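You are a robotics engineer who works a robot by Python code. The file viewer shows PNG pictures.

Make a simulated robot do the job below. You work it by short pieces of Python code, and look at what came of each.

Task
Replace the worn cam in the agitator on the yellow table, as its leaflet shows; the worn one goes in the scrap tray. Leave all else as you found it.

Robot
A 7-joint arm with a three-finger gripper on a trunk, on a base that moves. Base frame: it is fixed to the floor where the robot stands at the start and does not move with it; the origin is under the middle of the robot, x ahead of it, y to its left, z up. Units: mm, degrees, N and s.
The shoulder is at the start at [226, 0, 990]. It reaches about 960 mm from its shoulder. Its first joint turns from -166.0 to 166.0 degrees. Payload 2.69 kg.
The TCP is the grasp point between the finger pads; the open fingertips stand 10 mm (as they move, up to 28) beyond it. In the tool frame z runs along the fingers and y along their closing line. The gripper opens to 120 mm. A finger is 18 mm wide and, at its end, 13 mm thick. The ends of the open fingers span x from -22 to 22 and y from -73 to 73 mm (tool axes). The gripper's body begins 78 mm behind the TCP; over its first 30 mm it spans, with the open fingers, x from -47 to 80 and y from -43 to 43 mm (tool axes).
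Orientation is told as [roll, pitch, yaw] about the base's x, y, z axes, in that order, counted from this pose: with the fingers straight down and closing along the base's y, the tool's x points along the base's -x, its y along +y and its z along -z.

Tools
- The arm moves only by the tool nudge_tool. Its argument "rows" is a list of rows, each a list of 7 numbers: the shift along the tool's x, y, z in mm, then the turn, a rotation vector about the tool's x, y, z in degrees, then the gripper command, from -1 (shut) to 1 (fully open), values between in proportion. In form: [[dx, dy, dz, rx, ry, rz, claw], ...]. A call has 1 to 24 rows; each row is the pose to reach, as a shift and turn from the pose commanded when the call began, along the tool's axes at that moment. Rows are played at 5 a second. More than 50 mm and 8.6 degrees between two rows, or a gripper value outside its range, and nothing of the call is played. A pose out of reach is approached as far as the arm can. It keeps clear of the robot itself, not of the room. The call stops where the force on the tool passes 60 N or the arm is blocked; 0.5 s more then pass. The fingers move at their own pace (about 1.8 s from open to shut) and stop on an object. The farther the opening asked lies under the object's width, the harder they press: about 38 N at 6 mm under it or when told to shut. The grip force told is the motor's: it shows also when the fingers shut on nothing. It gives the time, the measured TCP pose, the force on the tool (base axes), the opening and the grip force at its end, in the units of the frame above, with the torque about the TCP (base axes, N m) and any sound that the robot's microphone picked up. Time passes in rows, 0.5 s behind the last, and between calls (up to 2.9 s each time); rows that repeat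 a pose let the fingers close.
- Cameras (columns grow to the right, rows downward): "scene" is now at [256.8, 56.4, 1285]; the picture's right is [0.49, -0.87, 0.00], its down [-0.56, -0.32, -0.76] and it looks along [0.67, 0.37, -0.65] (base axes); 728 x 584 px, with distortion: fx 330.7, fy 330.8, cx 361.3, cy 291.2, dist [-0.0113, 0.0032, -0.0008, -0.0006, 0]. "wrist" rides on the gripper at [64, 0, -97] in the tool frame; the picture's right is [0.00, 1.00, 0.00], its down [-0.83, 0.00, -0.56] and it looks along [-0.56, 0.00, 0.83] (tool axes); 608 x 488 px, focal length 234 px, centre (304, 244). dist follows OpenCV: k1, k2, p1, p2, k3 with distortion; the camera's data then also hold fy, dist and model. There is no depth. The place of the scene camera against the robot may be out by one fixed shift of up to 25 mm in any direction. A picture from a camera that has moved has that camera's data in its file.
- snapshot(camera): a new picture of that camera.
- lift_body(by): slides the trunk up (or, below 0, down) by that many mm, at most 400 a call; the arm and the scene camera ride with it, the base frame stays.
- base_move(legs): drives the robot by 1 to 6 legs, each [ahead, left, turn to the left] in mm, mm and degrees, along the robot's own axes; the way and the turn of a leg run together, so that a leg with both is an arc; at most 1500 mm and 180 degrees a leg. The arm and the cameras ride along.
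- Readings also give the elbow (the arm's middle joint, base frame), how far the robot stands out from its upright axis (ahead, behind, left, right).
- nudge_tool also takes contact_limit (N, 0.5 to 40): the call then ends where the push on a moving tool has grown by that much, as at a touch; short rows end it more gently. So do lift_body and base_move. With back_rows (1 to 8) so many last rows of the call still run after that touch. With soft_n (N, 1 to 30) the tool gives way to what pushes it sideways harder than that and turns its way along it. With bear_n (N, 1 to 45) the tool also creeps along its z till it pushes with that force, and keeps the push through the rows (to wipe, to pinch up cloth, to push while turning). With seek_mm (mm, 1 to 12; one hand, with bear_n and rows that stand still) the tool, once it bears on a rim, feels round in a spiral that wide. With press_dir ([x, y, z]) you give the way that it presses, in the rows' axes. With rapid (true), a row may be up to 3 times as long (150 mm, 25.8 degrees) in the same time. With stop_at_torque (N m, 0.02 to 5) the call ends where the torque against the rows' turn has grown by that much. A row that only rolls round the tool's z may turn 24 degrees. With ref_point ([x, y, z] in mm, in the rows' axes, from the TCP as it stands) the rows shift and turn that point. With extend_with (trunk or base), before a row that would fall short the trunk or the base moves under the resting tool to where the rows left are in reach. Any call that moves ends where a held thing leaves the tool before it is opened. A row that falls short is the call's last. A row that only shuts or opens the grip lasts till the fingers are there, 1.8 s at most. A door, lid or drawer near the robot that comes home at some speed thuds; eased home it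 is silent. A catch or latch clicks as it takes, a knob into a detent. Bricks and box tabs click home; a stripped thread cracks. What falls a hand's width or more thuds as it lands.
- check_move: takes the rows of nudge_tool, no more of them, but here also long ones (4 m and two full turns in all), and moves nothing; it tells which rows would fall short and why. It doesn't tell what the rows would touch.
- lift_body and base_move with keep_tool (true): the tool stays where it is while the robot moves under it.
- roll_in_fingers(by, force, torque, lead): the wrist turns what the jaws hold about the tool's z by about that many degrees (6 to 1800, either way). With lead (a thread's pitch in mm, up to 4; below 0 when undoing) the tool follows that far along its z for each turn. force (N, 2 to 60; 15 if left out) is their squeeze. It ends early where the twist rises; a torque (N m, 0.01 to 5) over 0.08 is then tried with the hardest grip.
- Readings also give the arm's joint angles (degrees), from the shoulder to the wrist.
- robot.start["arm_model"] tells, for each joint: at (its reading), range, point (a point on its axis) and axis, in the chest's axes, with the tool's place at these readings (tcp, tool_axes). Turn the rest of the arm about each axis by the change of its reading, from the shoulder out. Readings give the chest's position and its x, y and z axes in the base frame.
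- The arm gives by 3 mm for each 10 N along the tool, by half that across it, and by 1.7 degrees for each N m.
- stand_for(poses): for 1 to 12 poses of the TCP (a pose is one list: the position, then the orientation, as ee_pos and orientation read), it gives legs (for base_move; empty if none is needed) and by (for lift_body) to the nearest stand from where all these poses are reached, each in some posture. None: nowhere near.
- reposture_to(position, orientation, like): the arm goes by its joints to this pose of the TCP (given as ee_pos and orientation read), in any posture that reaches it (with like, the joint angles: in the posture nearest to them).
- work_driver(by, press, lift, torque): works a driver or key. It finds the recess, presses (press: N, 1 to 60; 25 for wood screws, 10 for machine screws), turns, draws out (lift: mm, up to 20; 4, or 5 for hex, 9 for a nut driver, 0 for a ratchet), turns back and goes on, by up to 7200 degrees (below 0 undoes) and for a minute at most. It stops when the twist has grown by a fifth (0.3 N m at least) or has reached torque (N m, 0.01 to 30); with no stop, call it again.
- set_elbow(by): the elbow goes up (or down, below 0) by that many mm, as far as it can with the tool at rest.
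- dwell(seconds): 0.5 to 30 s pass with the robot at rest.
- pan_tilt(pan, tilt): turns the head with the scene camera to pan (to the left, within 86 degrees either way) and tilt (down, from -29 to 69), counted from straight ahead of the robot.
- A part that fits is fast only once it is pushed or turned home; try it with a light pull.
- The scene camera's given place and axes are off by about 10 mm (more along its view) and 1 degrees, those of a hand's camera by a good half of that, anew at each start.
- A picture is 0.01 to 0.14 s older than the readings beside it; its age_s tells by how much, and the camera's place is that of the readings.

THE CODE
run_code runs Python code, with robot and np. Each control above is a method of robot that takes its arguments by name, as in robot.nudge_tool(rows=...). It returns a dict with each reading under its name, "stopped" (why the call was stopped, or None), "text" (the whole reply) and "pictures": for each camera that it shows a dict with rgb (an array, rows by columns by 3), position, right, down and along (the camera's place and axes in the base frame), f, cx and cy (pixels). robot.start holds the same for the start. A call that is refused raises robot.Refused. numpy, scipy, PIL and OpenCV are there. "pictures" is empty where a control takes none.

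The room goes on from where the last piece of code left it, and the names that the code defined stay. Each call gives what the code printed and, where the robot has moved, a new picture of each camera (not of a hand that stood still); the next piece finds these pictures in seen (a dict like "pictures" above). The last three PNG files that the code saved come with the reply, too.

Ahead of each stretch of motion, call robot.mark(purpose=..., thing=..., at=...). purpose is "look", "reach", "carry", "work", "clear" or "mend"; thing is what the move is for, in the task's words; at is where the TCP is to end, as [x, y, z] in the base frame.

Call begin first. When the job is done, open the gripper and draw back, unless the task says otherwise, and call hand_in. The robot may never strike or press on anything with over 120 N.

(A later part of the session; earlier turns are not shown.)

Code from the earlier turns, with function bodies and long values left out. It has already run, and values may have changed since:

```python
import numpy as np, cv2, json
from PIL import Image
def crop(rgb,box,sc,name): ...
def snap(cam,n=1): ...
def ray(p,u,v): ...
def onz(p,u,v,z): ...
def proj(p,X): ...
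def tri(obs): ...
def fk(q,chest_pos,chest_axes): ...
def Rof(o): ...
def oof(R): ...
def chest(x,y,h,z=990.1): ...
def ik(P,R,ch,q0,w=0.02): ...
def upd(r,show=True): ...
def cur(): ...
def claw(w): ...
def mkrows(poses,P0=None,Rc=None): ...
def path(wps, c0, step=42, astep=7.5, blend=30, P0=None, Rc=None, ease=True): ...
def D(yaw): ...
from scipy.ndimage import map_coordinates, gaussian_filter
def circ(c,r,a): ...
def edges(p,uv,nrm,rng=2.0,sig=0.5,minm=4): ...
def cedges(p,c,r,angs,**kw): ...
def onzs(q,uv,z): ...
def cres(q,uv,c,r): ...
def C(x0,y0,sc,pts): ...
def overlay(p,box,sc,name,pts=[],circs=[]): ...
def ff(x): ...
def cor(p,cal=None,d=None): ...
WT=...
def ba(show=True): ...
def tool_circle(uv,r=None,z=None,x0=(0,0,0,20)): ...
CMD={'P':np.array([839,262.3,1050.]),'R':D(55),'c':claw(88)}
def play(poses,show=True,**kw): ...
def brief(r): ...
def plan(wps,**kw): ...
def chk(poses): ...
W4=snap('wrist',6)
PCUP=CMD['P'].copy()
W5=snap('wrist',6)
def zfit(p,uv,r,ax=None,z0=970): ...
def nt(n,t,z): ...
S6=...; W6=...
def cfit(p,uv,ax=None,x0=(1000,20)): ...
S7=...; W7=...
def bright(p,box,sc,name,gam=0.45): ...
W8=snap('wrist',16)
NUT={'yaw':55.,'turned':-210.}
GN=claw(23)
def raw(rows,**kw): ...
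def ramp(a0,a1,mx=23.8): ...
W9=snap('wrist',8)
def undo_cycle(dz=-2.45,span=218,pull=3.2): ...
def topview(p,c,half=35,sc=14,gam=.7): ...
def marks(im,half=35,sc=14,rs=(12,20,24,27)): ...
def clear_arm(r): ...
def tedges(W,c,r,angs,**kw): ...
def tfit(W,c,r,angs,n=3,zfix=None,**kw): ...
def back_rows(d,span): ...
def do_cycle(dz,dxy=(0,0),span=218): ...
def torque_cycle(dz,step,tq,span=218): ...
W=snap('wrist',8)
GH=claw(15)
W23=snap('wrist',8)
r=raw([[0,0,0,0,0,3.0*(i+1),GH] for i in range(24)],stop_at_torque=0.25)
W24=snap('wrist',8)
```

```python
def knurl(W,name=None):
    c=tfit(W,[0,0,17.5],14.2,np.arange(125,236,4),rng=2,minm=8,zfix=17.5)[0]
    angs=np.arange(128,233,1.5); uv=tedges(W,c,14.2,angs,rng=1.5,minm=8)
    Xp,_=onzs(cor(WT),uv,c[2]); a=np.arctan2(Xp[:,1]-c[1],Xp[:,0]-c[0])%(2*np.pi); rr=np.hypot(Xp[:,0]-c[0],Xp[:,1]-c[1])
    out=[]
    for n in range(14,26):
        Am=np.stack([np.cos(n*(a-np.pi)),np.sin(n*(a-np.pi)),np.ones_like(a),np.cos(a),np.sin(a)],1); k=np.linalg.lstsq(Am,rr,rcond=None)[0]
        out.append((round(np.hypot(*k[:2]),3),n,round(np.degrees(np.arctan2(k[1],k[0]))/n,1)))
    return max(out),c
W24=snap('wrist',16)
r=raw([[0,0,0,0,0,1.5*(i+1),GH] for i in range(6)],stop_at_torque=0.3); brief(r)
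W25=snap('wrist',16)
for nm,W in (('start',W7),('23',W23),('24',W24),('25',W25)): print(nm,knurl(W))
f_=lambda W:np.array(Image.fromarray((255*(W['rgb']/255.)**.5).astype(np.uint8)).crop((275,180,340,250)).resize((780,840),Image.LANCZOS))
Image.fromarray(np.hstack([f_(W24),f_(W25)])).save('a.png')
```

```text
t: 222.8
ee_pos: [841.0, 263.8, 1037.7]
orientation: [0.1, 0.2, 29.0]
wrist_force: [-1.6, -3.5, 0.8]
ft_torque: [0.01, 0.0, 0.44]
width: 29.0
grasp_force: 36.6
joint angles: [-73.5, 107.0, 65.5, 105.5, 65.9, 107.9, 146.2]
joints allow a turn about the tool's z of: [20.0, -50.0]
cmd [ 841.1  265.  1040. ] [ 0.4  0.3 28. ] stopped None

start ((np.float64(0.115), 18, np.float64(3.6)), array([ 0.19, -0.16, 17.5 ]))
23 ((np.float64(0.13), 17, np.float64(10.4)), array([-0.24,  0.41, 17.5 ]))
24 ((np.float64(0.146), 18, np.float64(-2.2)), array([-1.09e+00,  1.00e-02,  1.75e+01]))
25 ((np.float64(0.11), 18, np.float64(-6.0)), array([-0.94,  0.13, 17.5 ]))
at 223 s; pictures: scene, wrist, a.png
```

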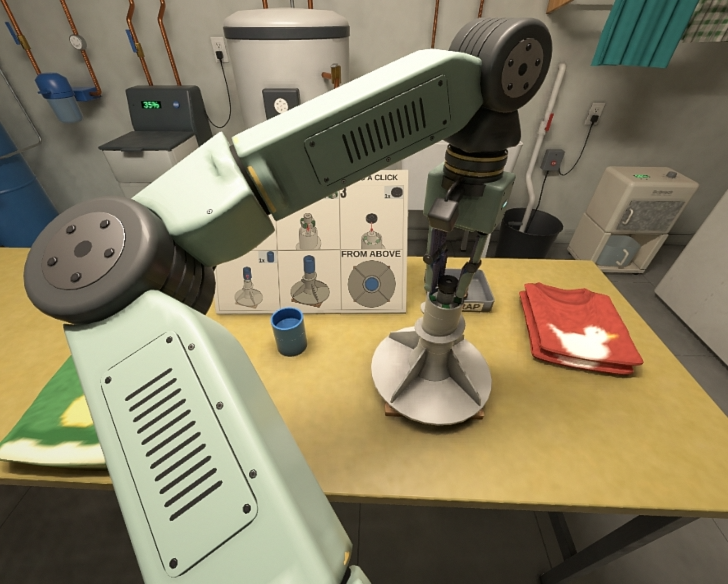

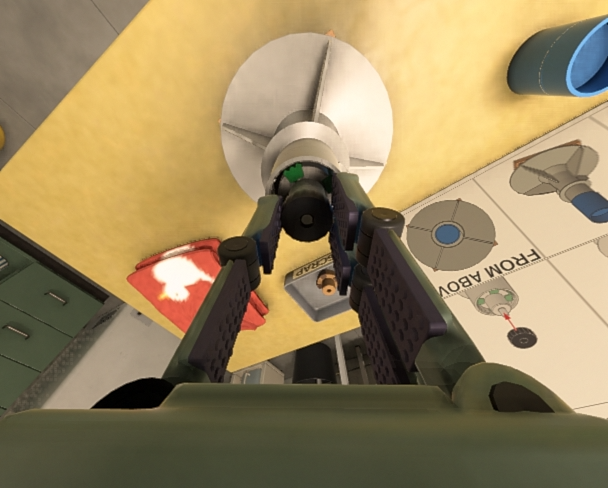

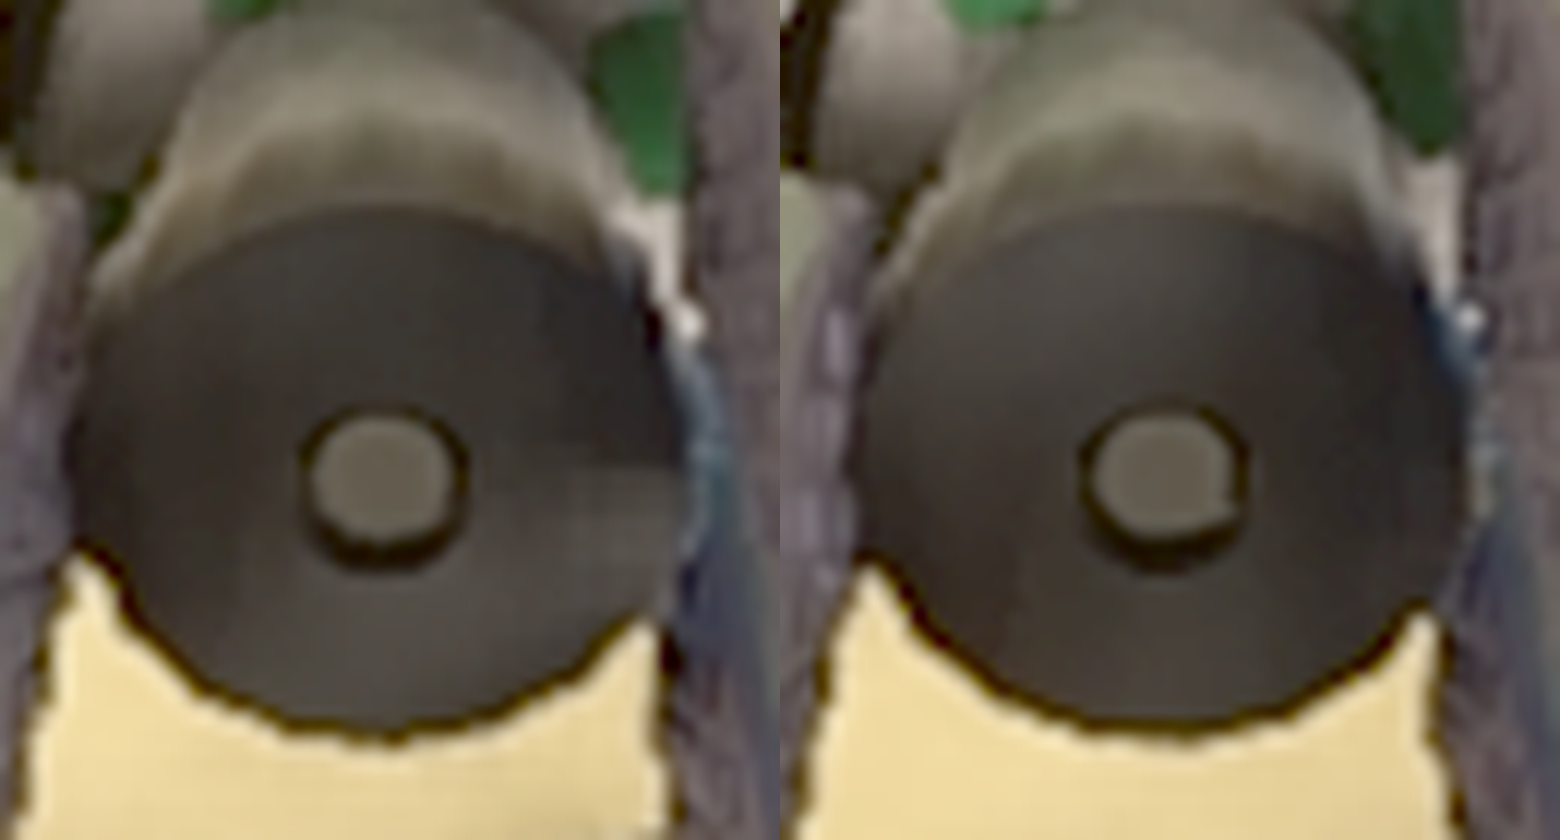

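```python
r=raw([[0,0,0,0,0,2.0*(i+1),-1] for i in range(6)],stop_at_torque=0.3); brief(r)
W26=snap('wrist',16)
for nm,W in (('24',W24),('25',W25),('26',W26)): print(nm,knurl(W))
f_=lambda W:np.array(Image.fromarray((255*(W['rgb']/255.)**.6).astype(np.uint8)).crop((278,182,336,246)).resize((522,576),Image.LANCZOS))
Image.fromarray(np.vstack([np.hstack([f_(W24),f_(W25),f_(W26)]),np.hstack([f_(W7),f_(W8),f_(W23)])])).save('a.png')
```

```text
t: 224.4
ee_pos: [840.8, 263.7, 1037.7]
orientation: [0.0, 0.3, 17.2]
wrist_force: [-1.6, -4.4, 0.5]
ft_torque: [0.02, -0.07, 0.48]
width: 29.0
grasp_force: 37.3
joint angles: [-72.6, 105.4, 64.3, 105.5, 67.0, 109.7, 157.2]
joints allow a turn about the tool's z of: [10.0, -60.0]
cmd [ 841.1  265.  1040. ] [ 0.3  0.3 16. ] stopped None

24 ((np.float64(0.146), 18, np.float64(-2.2)), array([-1.09e+00,  1.00e-02,  1.75e+01]))
25 ((np.float64(0.11), 18, np.float64(-6.0)), array([-0.94,  0.13, 17.5 ]))
26 ((np.float64(0.107), 18, np.float64(-7.5)), array([-1.22,  0.07, 17.5 ]))
at 224 s; pictures: scene, wrist, a.png
```

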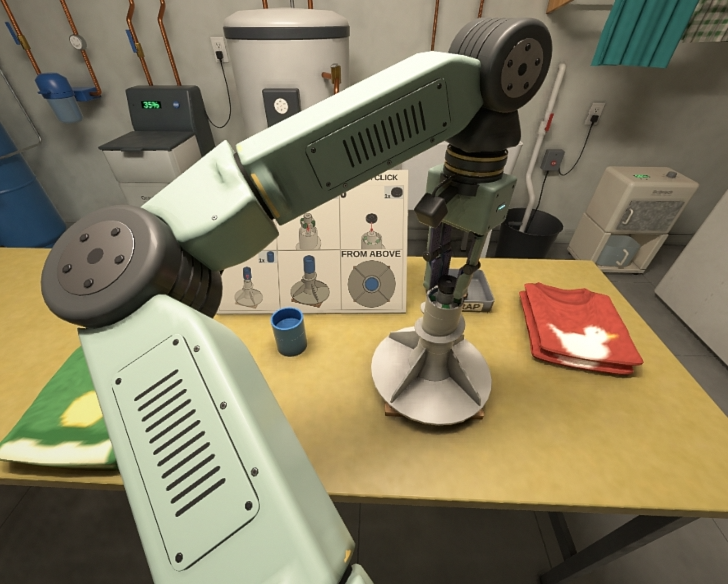

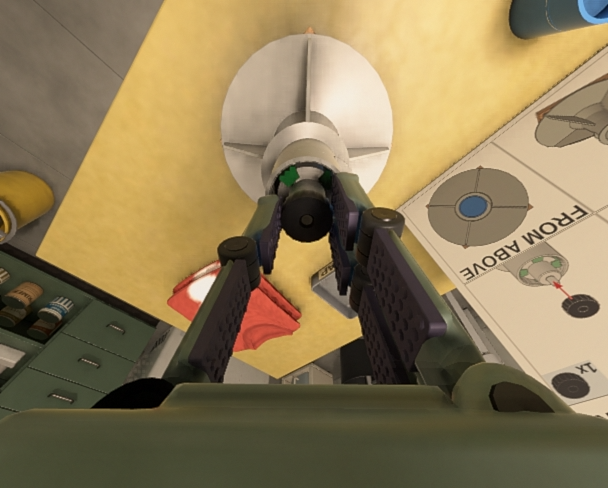

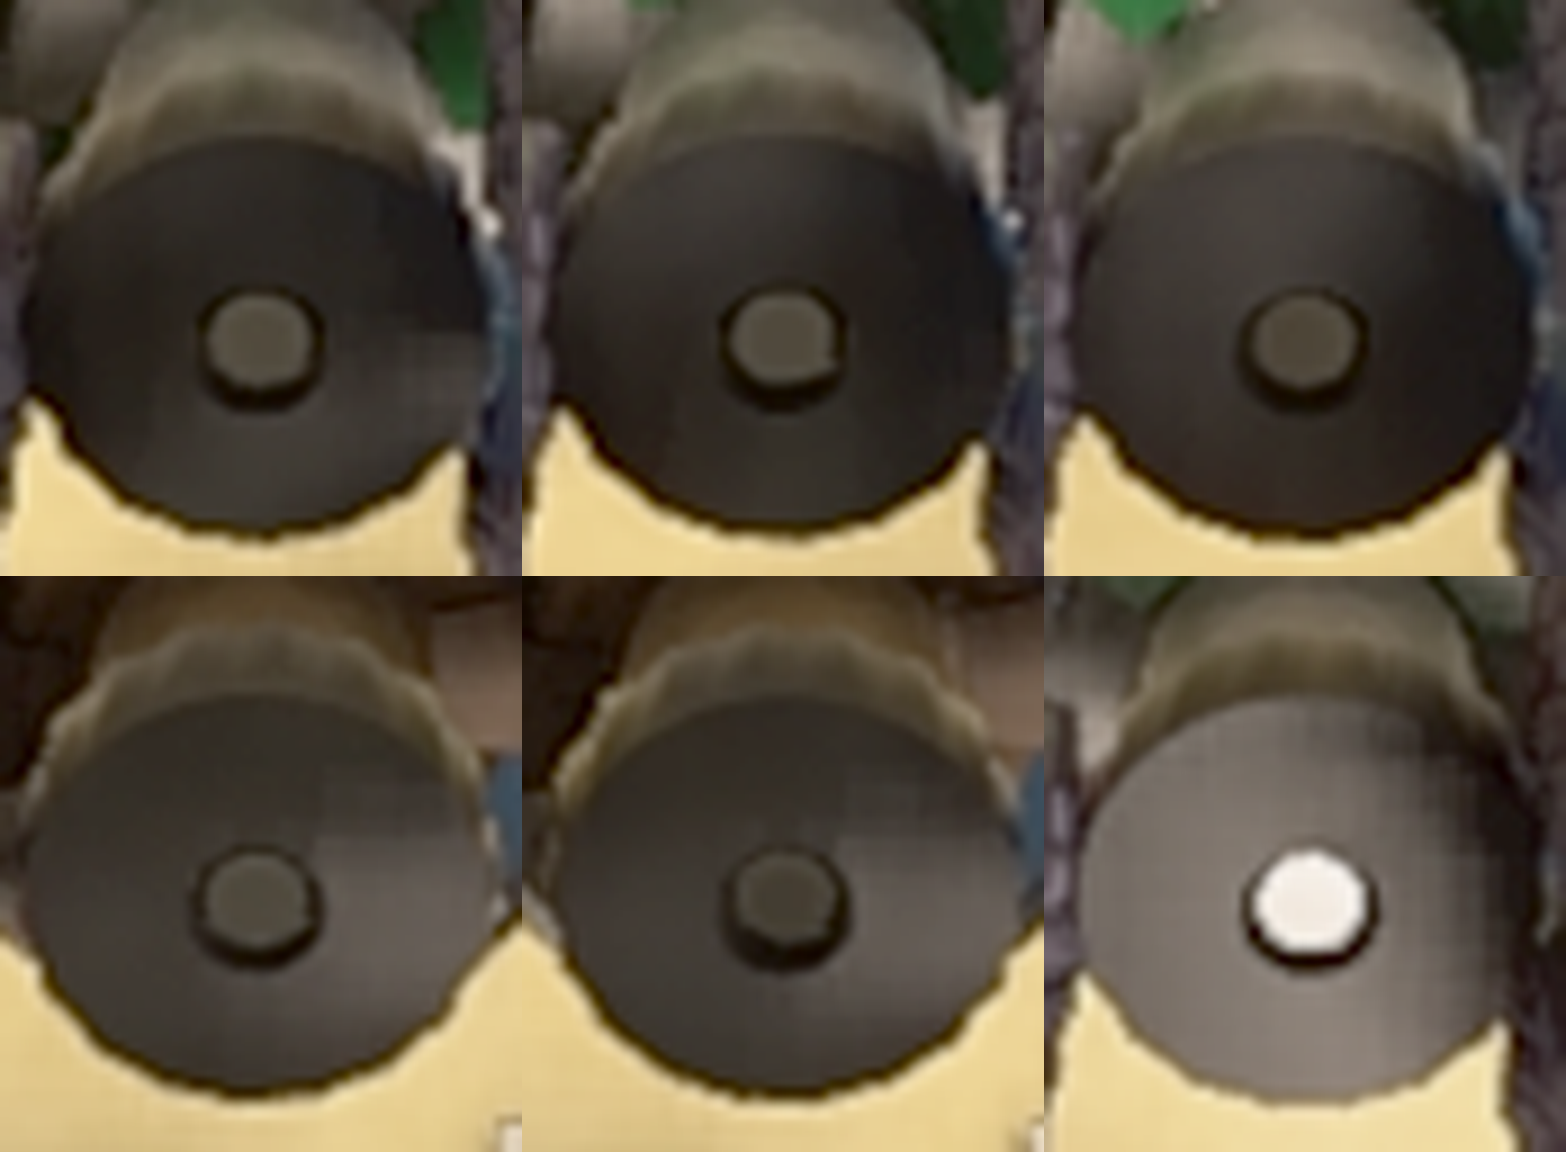

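```python
def depth(W,zt=18.0):
    c=tfit(W,[0,0,zt],14.2,np.arange(125,236,4),rng=2,minm=8,zfix=zt)[0]
    q=cor(WT); uv=proj(q,c)[0]
    g_=W['rgb'].astype(float).mean(2); vs=np.arange(-11,11.01,.25)
    pr=np.mean([map_coordinates(g_,[uv[1]+vs-.5,np.full_like(vs,uv[0]+du-.5)],order=3) for du in (-1.5,-.5,.5,1.5)],0)
    return vs,pr
img=np.full((700,1300,3),255,np.uint8); cols=[(0,0,0),(255,0,0),(0,160,0),(0,0,255),(200,0,200)]
for (nm,W),col in zip((('start',W7),('-210',W8),('24',W24),('25',W25),('26',W26)),cols):
    vs,pr=depth(W); mid=pr[abs(vs+1)<2].mean(); lo=pr[(vs>3)&(vs<8)].min(); n_=(pr-lo)/(mid-lo)
    i=np.where((vs>0)&(n_<.5))[0][0]; e=np.interp(.5,[n_[i],n_[i-1]],[vs[i],vs[i-1]])
    out=n_[vs>9].mean(); j=np.where((vs>vs[np.argmin(np.where((vs>3)&(vs<8),pr,999))])&(n_>out/2))[0][0]; e2=np.interp(out/2,[n_[j-1],n_[j]],[vs[j-1],vs[j]])
    print(nm,'stud far edge',round(e,2),'hole far edge',round(e2,2),'gap px',round(e2-e,2))
    cv2.polylines(img,[np.int32(np.stack([650+vs*55,650-n_*500],1))],False,col,2)
Image.fromarray(img).save('a.png')
```

```text
start stud far edge 4.03 hole far edge 6.78 gap px 2.76
-210 stud far edge 3.37 hole far edge 6.83 gap px 3.47
24 stud far edge 3.6 hole far edge 6.72 gap px 3.12
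25 stud far edge 3.44 hole far edge 6.98 gap px 3.53
26 stud far edge 3.47 hole far edge 6.62 gap px 3.15
at 224 s; pictures: a.png
```

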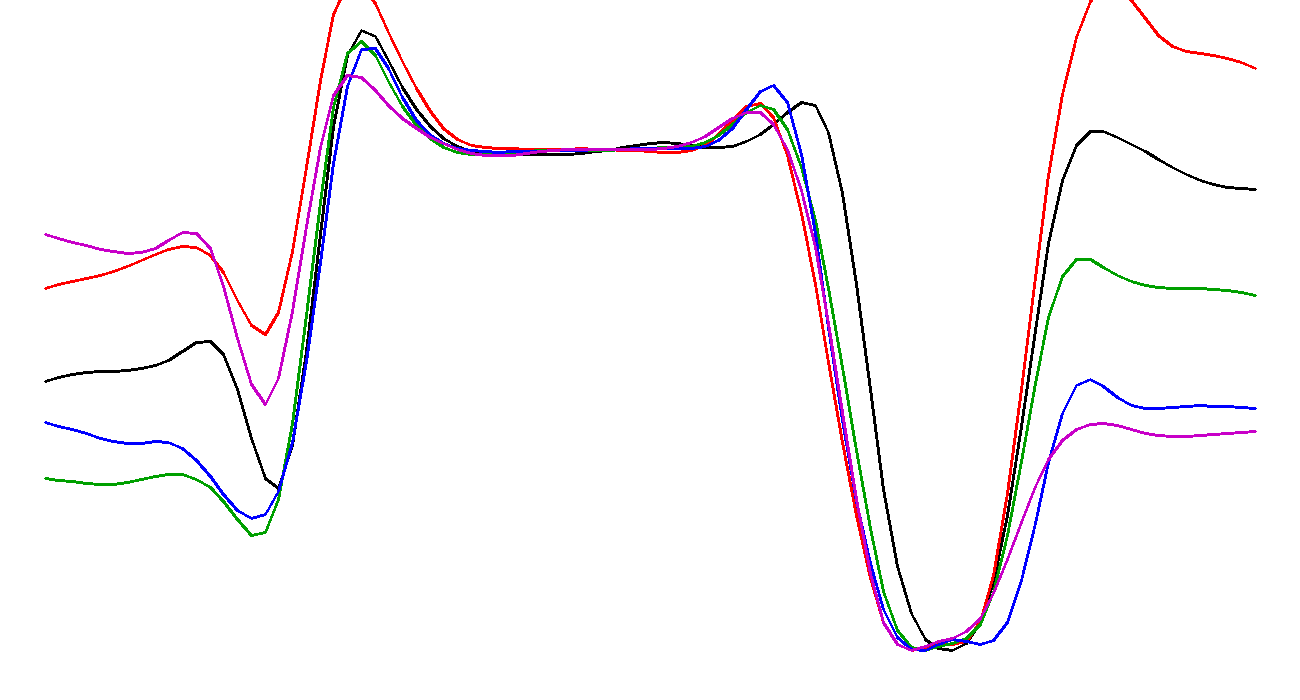

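```python
def sedges(W,c,r,angs,sign,rng=1.3,minm=2):
    q=cor(WT); angs=np.array(angs,float); uv=proj(q,circ(c,r,angs)); n=proj(q,circ(c,r+.2,angs))-uv; t=proj(q,circ(c,r,angs+1))-uv
    t/=np.linalg.norm(t,axis=1)[:,None]; m=np.stack([t[:,1],-t[:,0]],1); m*=np.sign((m*n).sum(1))[:,None]
    g_=W['rgb'].astype(float).mean(2); ts=np.arange(-rng,rng+.01,.05); out=[]
    for p,nn in zip(uv,m):
        pts=p[None]+ts[:,None]*nn[None]-.5
        f=lambda o:map_coordinates(g_,[pts[:,1]+o*nn[1],pts[:,0]+o*nn[0]],order=3)
        d=sign*(f(.4)-f(-.4)); i=d.argmax()
        if 0<i<len(ts)-1 and d[i]>minm: out.append(p+nn*ts[i])
    return np.array(out)
def sfit(W,c,r,angs,sign,fixr=True):
    c=np.array(c,float)
    for i in range(3):
        uv=sedges(W,c,r,angs,sign); x,sd=tool_circle(uv,r=r if fixr else None,z=c[2],x0=(*c,r)); c=x[:3]; r=x[3]
    return c,r,sd,len(uv)
RES={}
for nm,W,zt,d0 in (('start',W7,18.3,1.5),('-210',W8,18.3,2.2),('-405',W9,18.3,2.8),('23',W23,18.3,1.5),('24',W24,17.5,1.8),('25',W25,17.5,1.8),('26',W26,17.5,1.8)):
    c=tfit(W,[0,0,zt],14.2,np.arange(125,236,4),rng=2,minm=8,zfix=zt)[0]
    h=sfit(W,c,4.25,np.arange(90,271,6),+1)
    st=sfit(W,[c[0],c[1],zt+d0],3.45,np.arange(100,261,6),-1)
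    k=(64.3-c[0])/(97.3+zt)
    print(nm,'nut',c.round(2),'hole',h[0].round(2),h[2],h[3],'stud',st[0].round(2),st[2],st[3],'depth vs nut',round(d0+(st[0][0]-c[0])/k,2),'vs hole',round(d0+(st[0][0]-h[0][0])/k,2))
```

```text
start nut [-0.36 -0.16 18.3 ] hole [-0.54 -0.11 18.3 ] 0.12 31 stud [-0.23 -0.07 19.8 ] 0.23 27 depth vs nut 1.73 vs hole 2.05
-210 nut [-0.43  0.37 18.3 ] hole [-0.66  0.32 18.3 ] 0.11 31 stud [-0.25  0.37 20.5 ] 0.33 27 depth vs nut 2.52 vs hole 2.93
-405 nut [-0.52  0.27 18.3 ] hole [-0.92  0.42 18.3 ] 0.18 31 stud [-0.19  0.31 21.1 ] 0.37 27 depth vs nut 3.39 vs hole 4.1
23 nut [-0.79  0.43 18.3 ] hole [-0.7   0.47 18.3 ] 0.12 31 stud [-0.46  0.49 19.8 ] 0.15 27 depth vs nut 2.09 vs hole 1.93
24 nut [-1.09e+00  1.00e-02  1.75e+01] hole [-1.41  0.1  17.5 ] 0.21 31 stud [-1.01  0.1  19.3 ] 0.26 27 depth vs nut 1.94 vs hole 2.5
25 nut [-0.94  0.13 17.5 ] hole [-1.32  0.19 17.5 ] 0.27 31 stud [-0.8  0.2 19.3] 0.36 27 depth vs nut 2.05 vs hole 2.72
26 nut [-1.22  0.07 17.5 ] hole [-1.46 -0.06 17.5 ] 0.23 30 stud [-1.01  0.09 19.3 ] 0.24 27 depth vs nut 2.17 vs hole 2.59
at 224 s; pictures: none, as the robot has not moved
```

```python
robot.mark(purpose='work',thing='nut',at=[840.0,264.4,1041])
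r=raw([[0,0,0,0,0,0,claw(50)]])
r=play(plan([((839.9,264.7,1041.3),D(55),claw(50))],astep=8.2))
W27=snap('wrist',24); S27=snap('scene',24); S27['k']='s'
f_=lambda W:np.array(Image.fromarray((255*(W['rgb']/255.)**.6).astype(np.uint8)).crop((278,182,336,246)).resize((754,832),Image.LANCZOS))
Image.fromarray(np.hstack([f_(W7),f_(W27)])).save('a.png')
g_=lambda S:np.array(Image.fromarray((255*(S['rgb']/255.)**.7).astype(np.uint8)).crop((422,268,470,318)).resize((768,800),Image.LANCZOS))
Image.fromarray(np.hstack([g_(S7),g_(S27)])).save('b.png')
for nm,W,zt,d0 in (('start',W7,18.3,1.5),('27',W27,18.3,1.5)):
    c=tfit(W,[0,0,zt],14.2,np.arange(125,236,4),rng=2,minm=8,zfix=zt)[0]
    h=sfit(W,c,4.25,np.arange(0,360,6),+1)
    st=sfit(W,[c[0],c[1],zt+d0],3.45,np.arange(0,360,6),-1,fixr=False)
    k=(64.3-c[0])/(97.3+zt)
    print(nm,'nut',c.round(2),'hole',h[0].round(2),h[2],h[3],'stud',st[0].round(2),st[1:],'depth vs nut',round(d0+(st[0][0]-c[0])/k,2),'vs hole',round(d0+(st[0][0]-h[0][0])/k,2),knurl(W)[0])
    print('  skirt',tfit(W,[0,0,214],104.7,np.arange(-120,121,6),rng=2.5,minm=8))
```

```text
t: 227.3
ee_pos: [839.6, 265.4, 1041.6]
orientation: [-0.2, -0.1, 55.5]
wrist_force: [0.3, 0.8, -0.8]
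ft_torque: [0.0, -0.03, 0.0]
width: 49.6
grasp_force: 0.0
joint angles: [-76.5, 112.8, 69.0, 105.7, 61.8, 102.1, 122.8]
joints allow a turn about the tool's z of: [50.0, -20.0]
cmd [ 839.9  264.7 1041.3] [ 0.  0. 55.] stopped None

start nut [-0.36 -0.16 18.3 ] hole [-0.3  -0.11 18.3 ] 0.23 60 stud [-0.54 -0.1  19.8 ] (np.float64(3.19), np.float64(0.14), 60) depth vs nut 1.18 vs hole 1.07 (np.float64(0.115), 18, np.float64(3.6))
  skirt (array([ 2.0000e-02, -7.3000e-01,  2.1336e+02]), np.float64(0.17), 39)
27 nut [ 0.04 -1.13 18.3 ] hole [-0.19 -1.06 18.3 ] 0.24 60 stud [-0.38 -1.08 19.8 ] (np.float64(3.11), np.float64(0.19), 60) depth vs nut 0.74 vs hole 1.16 (np.float64(0.109), 18, np.float64(-9.7))
  skirt (array([ 7.0000e-02, -3.9000e-01,  2.1471e+02]), np.float64(0.21), 39)
at 227 s; pictures: scene, wrist, a.png, b.png
```

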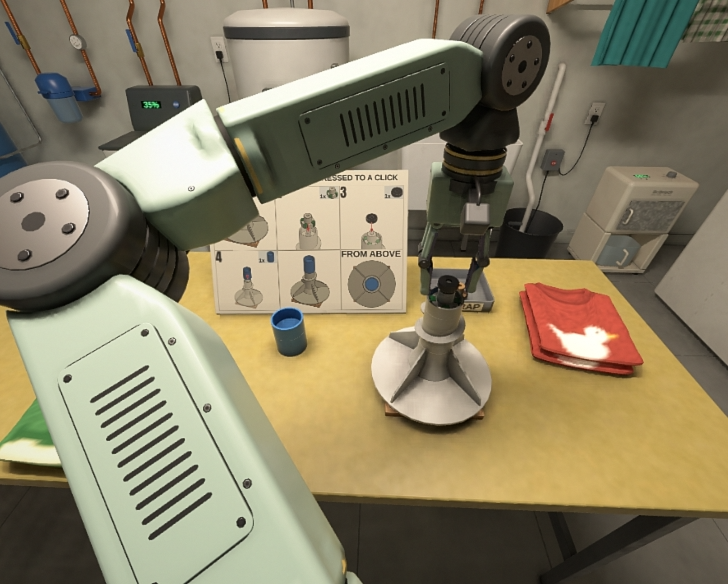

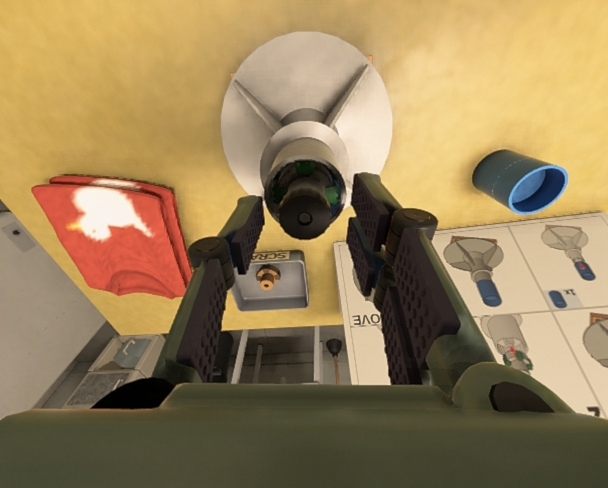

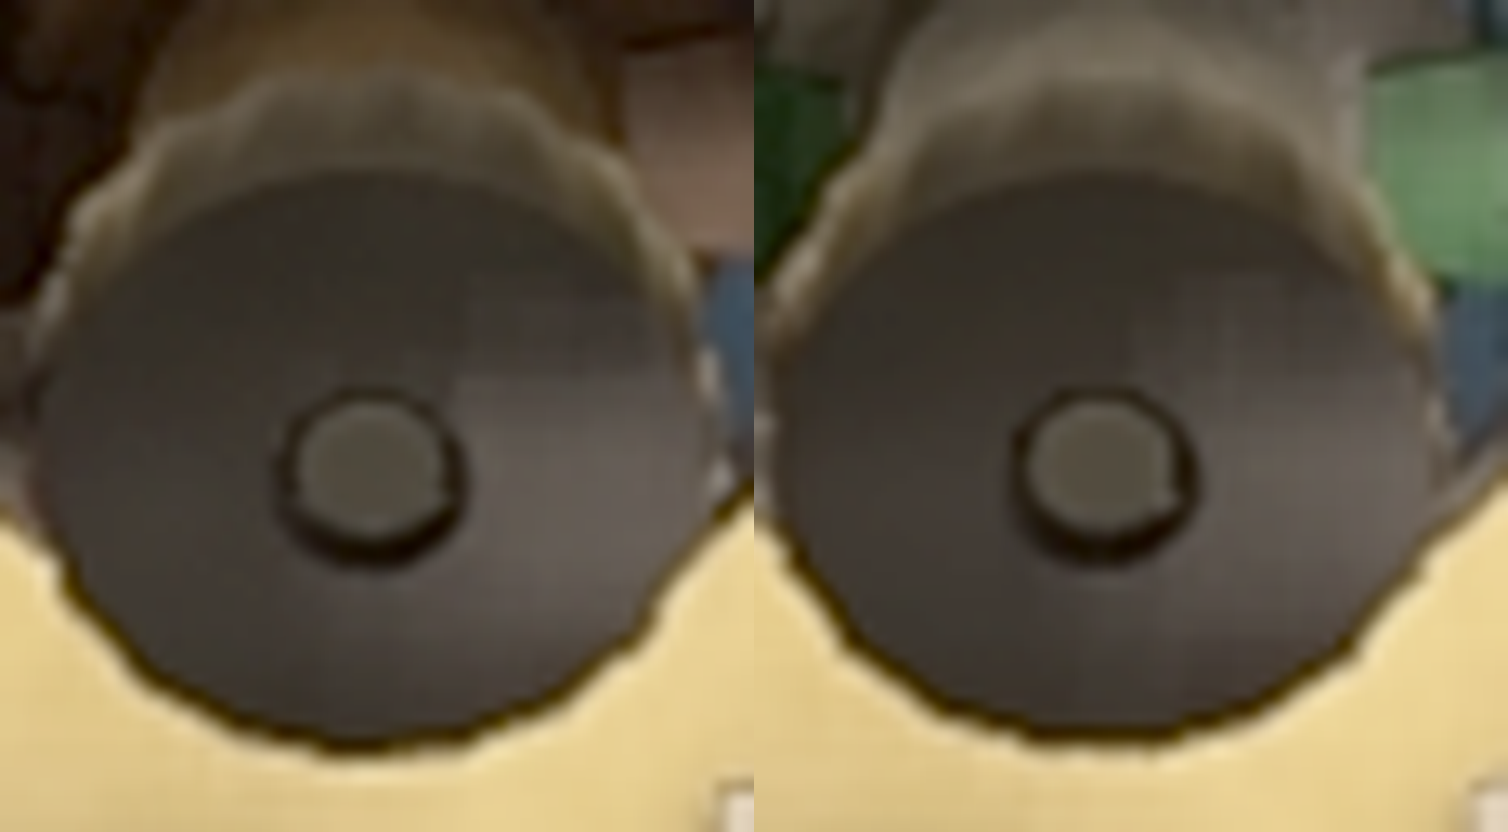

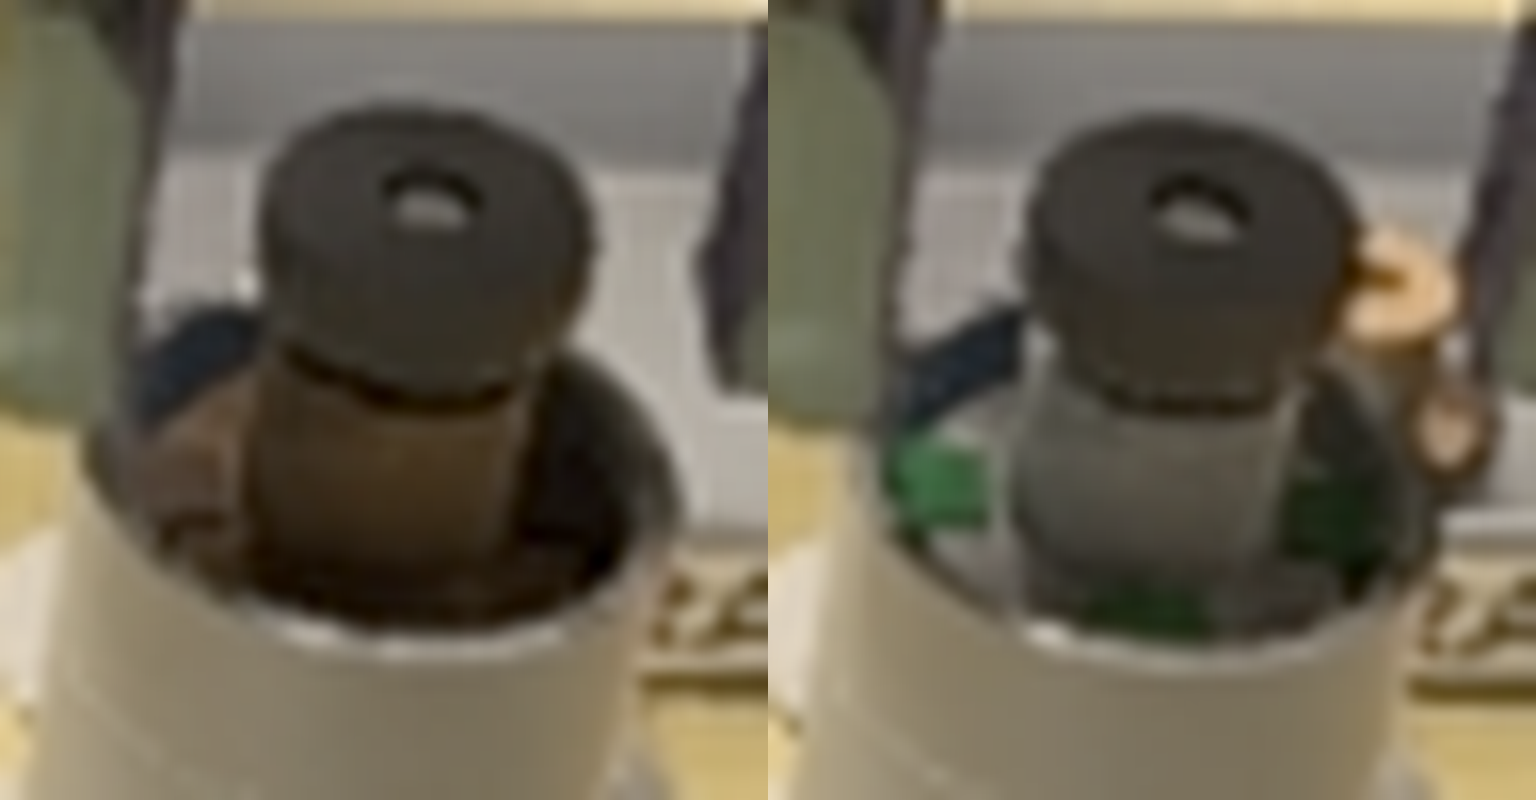

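```python
P0=CMD['P'].copy(); N=np.array([642.7,451.2,0]); o=claw(86)
ps=plan([(P0+[0,0,42],D(55),claw(54)),((750,350,1075),D(64),claw(72)),(N+[0,0,950],D(75),o),(N+[0,0,867.5],D(75),o)],step=38,astep=8,blend=20)
print(np.array([p[0] for p in ps]).round())
t=chk(ps)
if 'every row' in t:
    robot.mark(purpose='reach',thing='cup',at=(N+[0,0,867.5]).tolist())
    r=play(ps)
    S28=snap('scene',16); W28=snap('wrist',8); S28['k']='s';W28['k']='w'
    g_=lambda S:np.array(Image.fromarray(S['rgb']).crop((422,268,470,318)).resize((768,800),Image.LANCZOS))
    Image.fromarray(np.hstack([g_(S6),g_(S28)])).save('a.png')
    crop(W28['rgb'],(200,120,420,310),5,'b.png')
    print('cup',tfit(W28,[0,0,-7.5],30.2,np.arange(0,360,8),rng=3,minm=10))
    print('cup held before',tfit(W6,[0,0,-7.5],30.2,np.r_[np.arange(-60,61,8),np.arange(120,241,8)],rng=3,minm=10))
```

```text
[[ 840.  265. 1056.]
 [ 836.  269. 1079.]
 [ 813.  291. 1081.]
 [ 786.  315. 1078.]
 [ 760.  340. 1076.]
 [ 738.  362. 1061.]
 [ 718.  381. 1037.]
 [ 697.  400. 1014.]
 [ 677.  419.  990.]
 [ 657.  437.  967.]
 [ 643.  451.  940.]
 [ 643.  451.  904.]
 [ 643.  451.  878.]
 [ 643.  451.  868.]]
14 every row is in reach
t: 230.4
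ee_pos: [641.5, 449.1, 867.9]
orientation: [0.0, -0.1, 75.4]
wrist_force: [-1.2, 0.3, -0.1]
ft_torque: [0.0, 0.01, 0.01]
width: 85.4
grasp_force: 0.2
joint angles: [-97.2, 97.6, 86.8, 97.1, 82.1, 92.2, 139.2]
joints allow a turn about the tool's z of: [30.0, -230.0]
cmd [642.7 451.2 867.5] [ 0.  0. 75.] stopped None

cup (array([-2.06, -0.07, -5.91]), np.float64(1.29), 27)
cup held before (array([-0.29,  0.15, -6.92]), np.float64(0.36), 30)
at 230 s; pictures: scene, wrist, a.png, b.png
```

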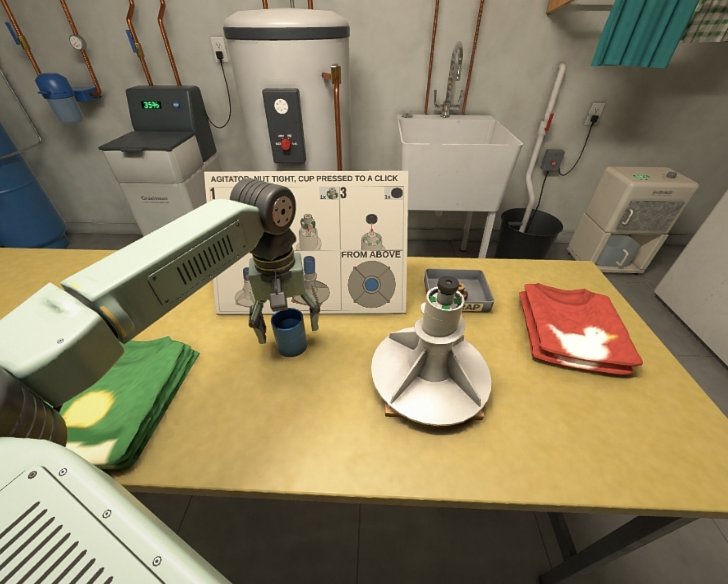

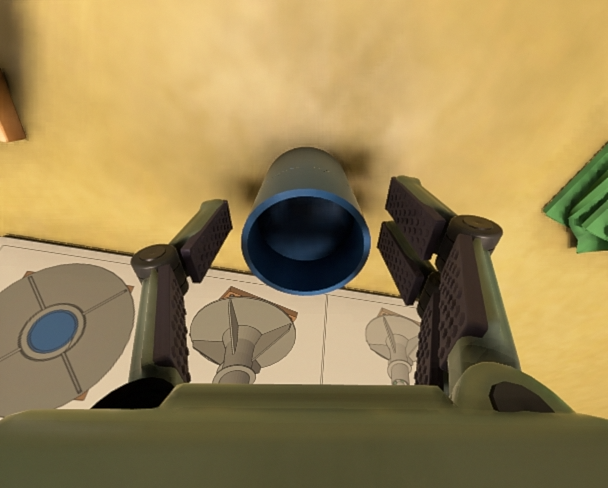

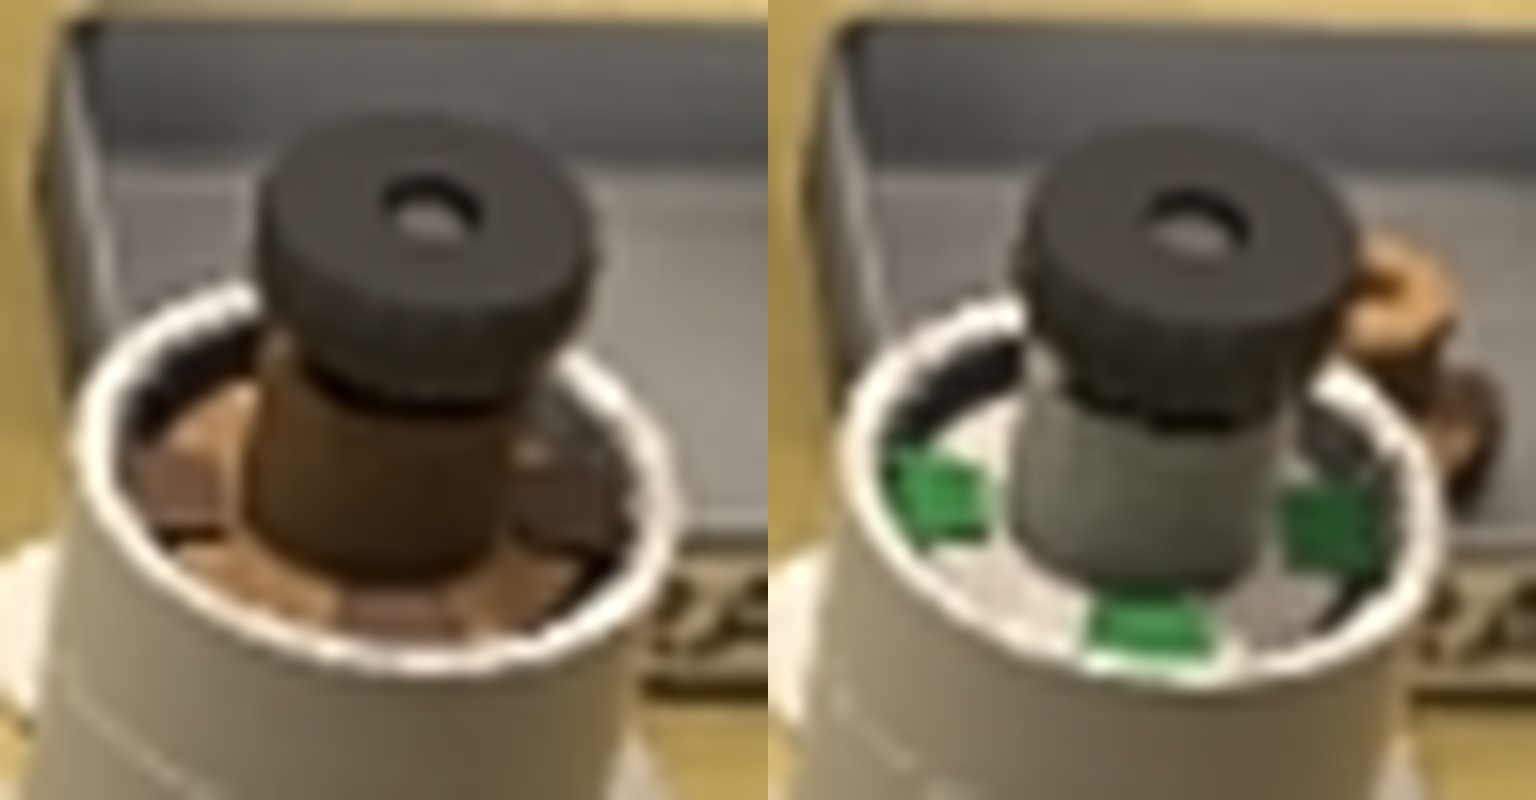

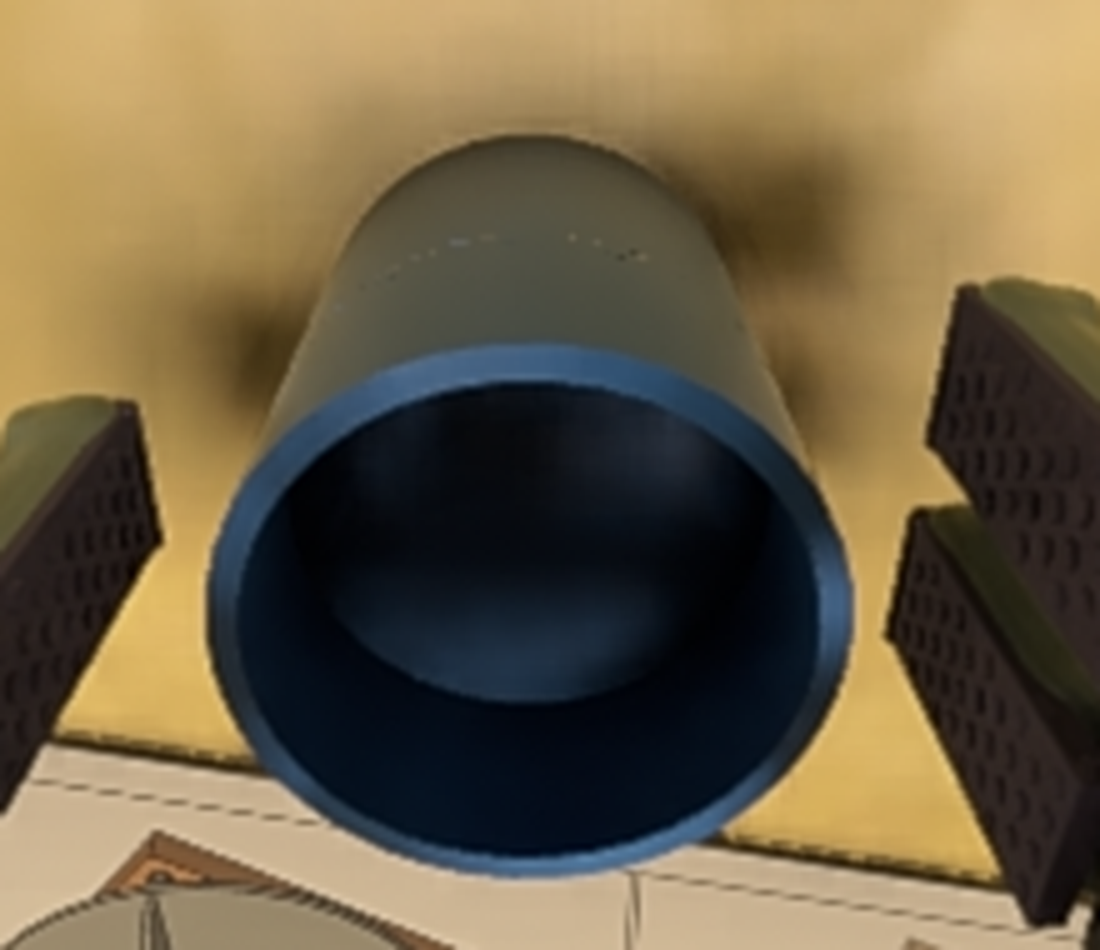

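```python
c,sd=tool_circle(C(200,120,5,[(206,605),(853,600),(530,342),(530,880),(330,402),(730,402),(300,800),(760,800)]),r=30.2,x0=(0,0,-7,30)); print(c,sd)
g=claw(48)
P=CMD['P']+CMD['R']@[c[0]+0.3,c[1]-0.1,0]
r=play([(P,D(75),claw(72)),(P,D(75),g)])
ps=plan([(P+[0,0,90],D(74),g),((752,348,1108),D(63),g),((PCUP[0]-.6,PCUP[1],1114),D(55),g),((PCUP[0]-.6,PCUP[1],1070),D(55),g)],step=34,blend=14)
print(np.array([p[0] for p in ps]).round())
ps=ps[:-1] if False else ps
# stop with the cup's skirt over the nut and 10 mm above the barrel
t=chk(ps)
if 'every row' in t and abs(r['width']-59.5)<2:
    robot.mark(purpose='carry',thing='cup',at=PCUP.tolist())
    r=play(ps)
    S29=snap('scene',8); W29=snap('wrist',10); S29['k']='s';W29['k']='w'
    crop(S29['rgb'],(400,210,500,350),8,'a.png')
    crop(W29['rgb'],(210,20,410,310),4,'b.png')
    for nm,W,zt in (('seated',W4,1050.3),('lifted',W5,1066.3),('now',W29,1070)):
        print(nm,'skirt',tfit(W,[0,0,zt-826],104.7,np.arange(-110,111,6),rng=2.5,minm=8),'cup',tfit(W,[0,0,-7.5],30.2,np.r_[np.arange(-50,51,8),np.arange(130,231,8)],rng=2,minm=6),'cup foot',tfit(W,[0,0,68],30.2,np.arange(-45,46,5),rng=2,minm=3,zfix=68))
```

```text
[-3.19 -0.45 -7.39 30.2 ] 0.27
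t: 231.4
ee_pos: [642.7, 451.4, 868.2]
orientation: [0.0, -0.1, 75.4]
wrist_force: [0.2, 0.1, -0.3]
ft_torque: [0.0, -0.01, 0.02]
width: 59.0
grasp_force: 33.6
joint angles: [-96.8, 97.6, 86.8, 96.5, 82.2, 92.2, 139.4]
joints allow a turn about the tool's z of: [30.0, -230.0]
cmd [644.  453.8 867.5] [ 0.  0. 75.] stopped None

[[ 644.  454.  881.]
 [ 644.  454.  907.]
 [ 644.  454.  940.]
 [ 652.  446.  969.]
 [ 669.  430.  992.]
 [ 685.  413. 1015.]
 [ 702.  397. 1038.]
 [ 719.  381. 1062.]
 [ 735.  364. 1085.]
 [ 753.  347. 1106.]
 [ 776.  325. 1110.]
 [ 800.  302. 1111.]
 [ 824.  279. 1113.]
 [ 840.  264. 1103.]
 [ 840.  264. 1080.]
 [ 840.  264. 1070.]]
16 every row is in reach
t: 235.0
ee_pos: [839.8, 263.0, 1069.5]
orientation: [0.2, 0.0, 55.3]
wrist_force: [-0.3, 0.1, -1.1]
ft_torque: [-0.01, 0.02, 0.04]
width: 59.0
grasp_force: 37.8
joint angles: [-75.0, 113.5, 65.9, 102.4, 60.8, 106.3, 122.7]
joints allow a turn about the tool's z of: [50.0, -10.0]
cmd [ 839.7  264.2 1070. ] [ 0.  0. 55.] stopped None

seated skirt (array([2.2000e-01, 6.0000e-02, 2.2432e+02]), np.float64(0.21), 36) cup (array([-0.47,  0.08, -6.77]), np.float64(0.35), 24) cup foot (array([ 3.0e-02, -2.1e-01,  6.8e+01]), np.float64(0.53), 19)
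lifted skirt (array([ 8.0000e-02, -1.1000e+00,  2.3999e+02]), np.float64(0.19), 37) cup (array([-0.48,  0.17, -6.76]), np.float64(0.14), 24) cup foot (array([-0.07, -0.07, 68.  ]), np.float64(0.16), 18)
now skirt (array([ -1.9 ,  -0.57, 243.55]), np.float64(0.19), 37) cup (array([-0.17,  0.14, -7.51]), np.float64(0.4), 25) cup foot (array([-0.12, -0.07, 68.  ]), np.float64(0.27), 18)
at 235 s; pictures: scene, wrist, a.png, b.png
```

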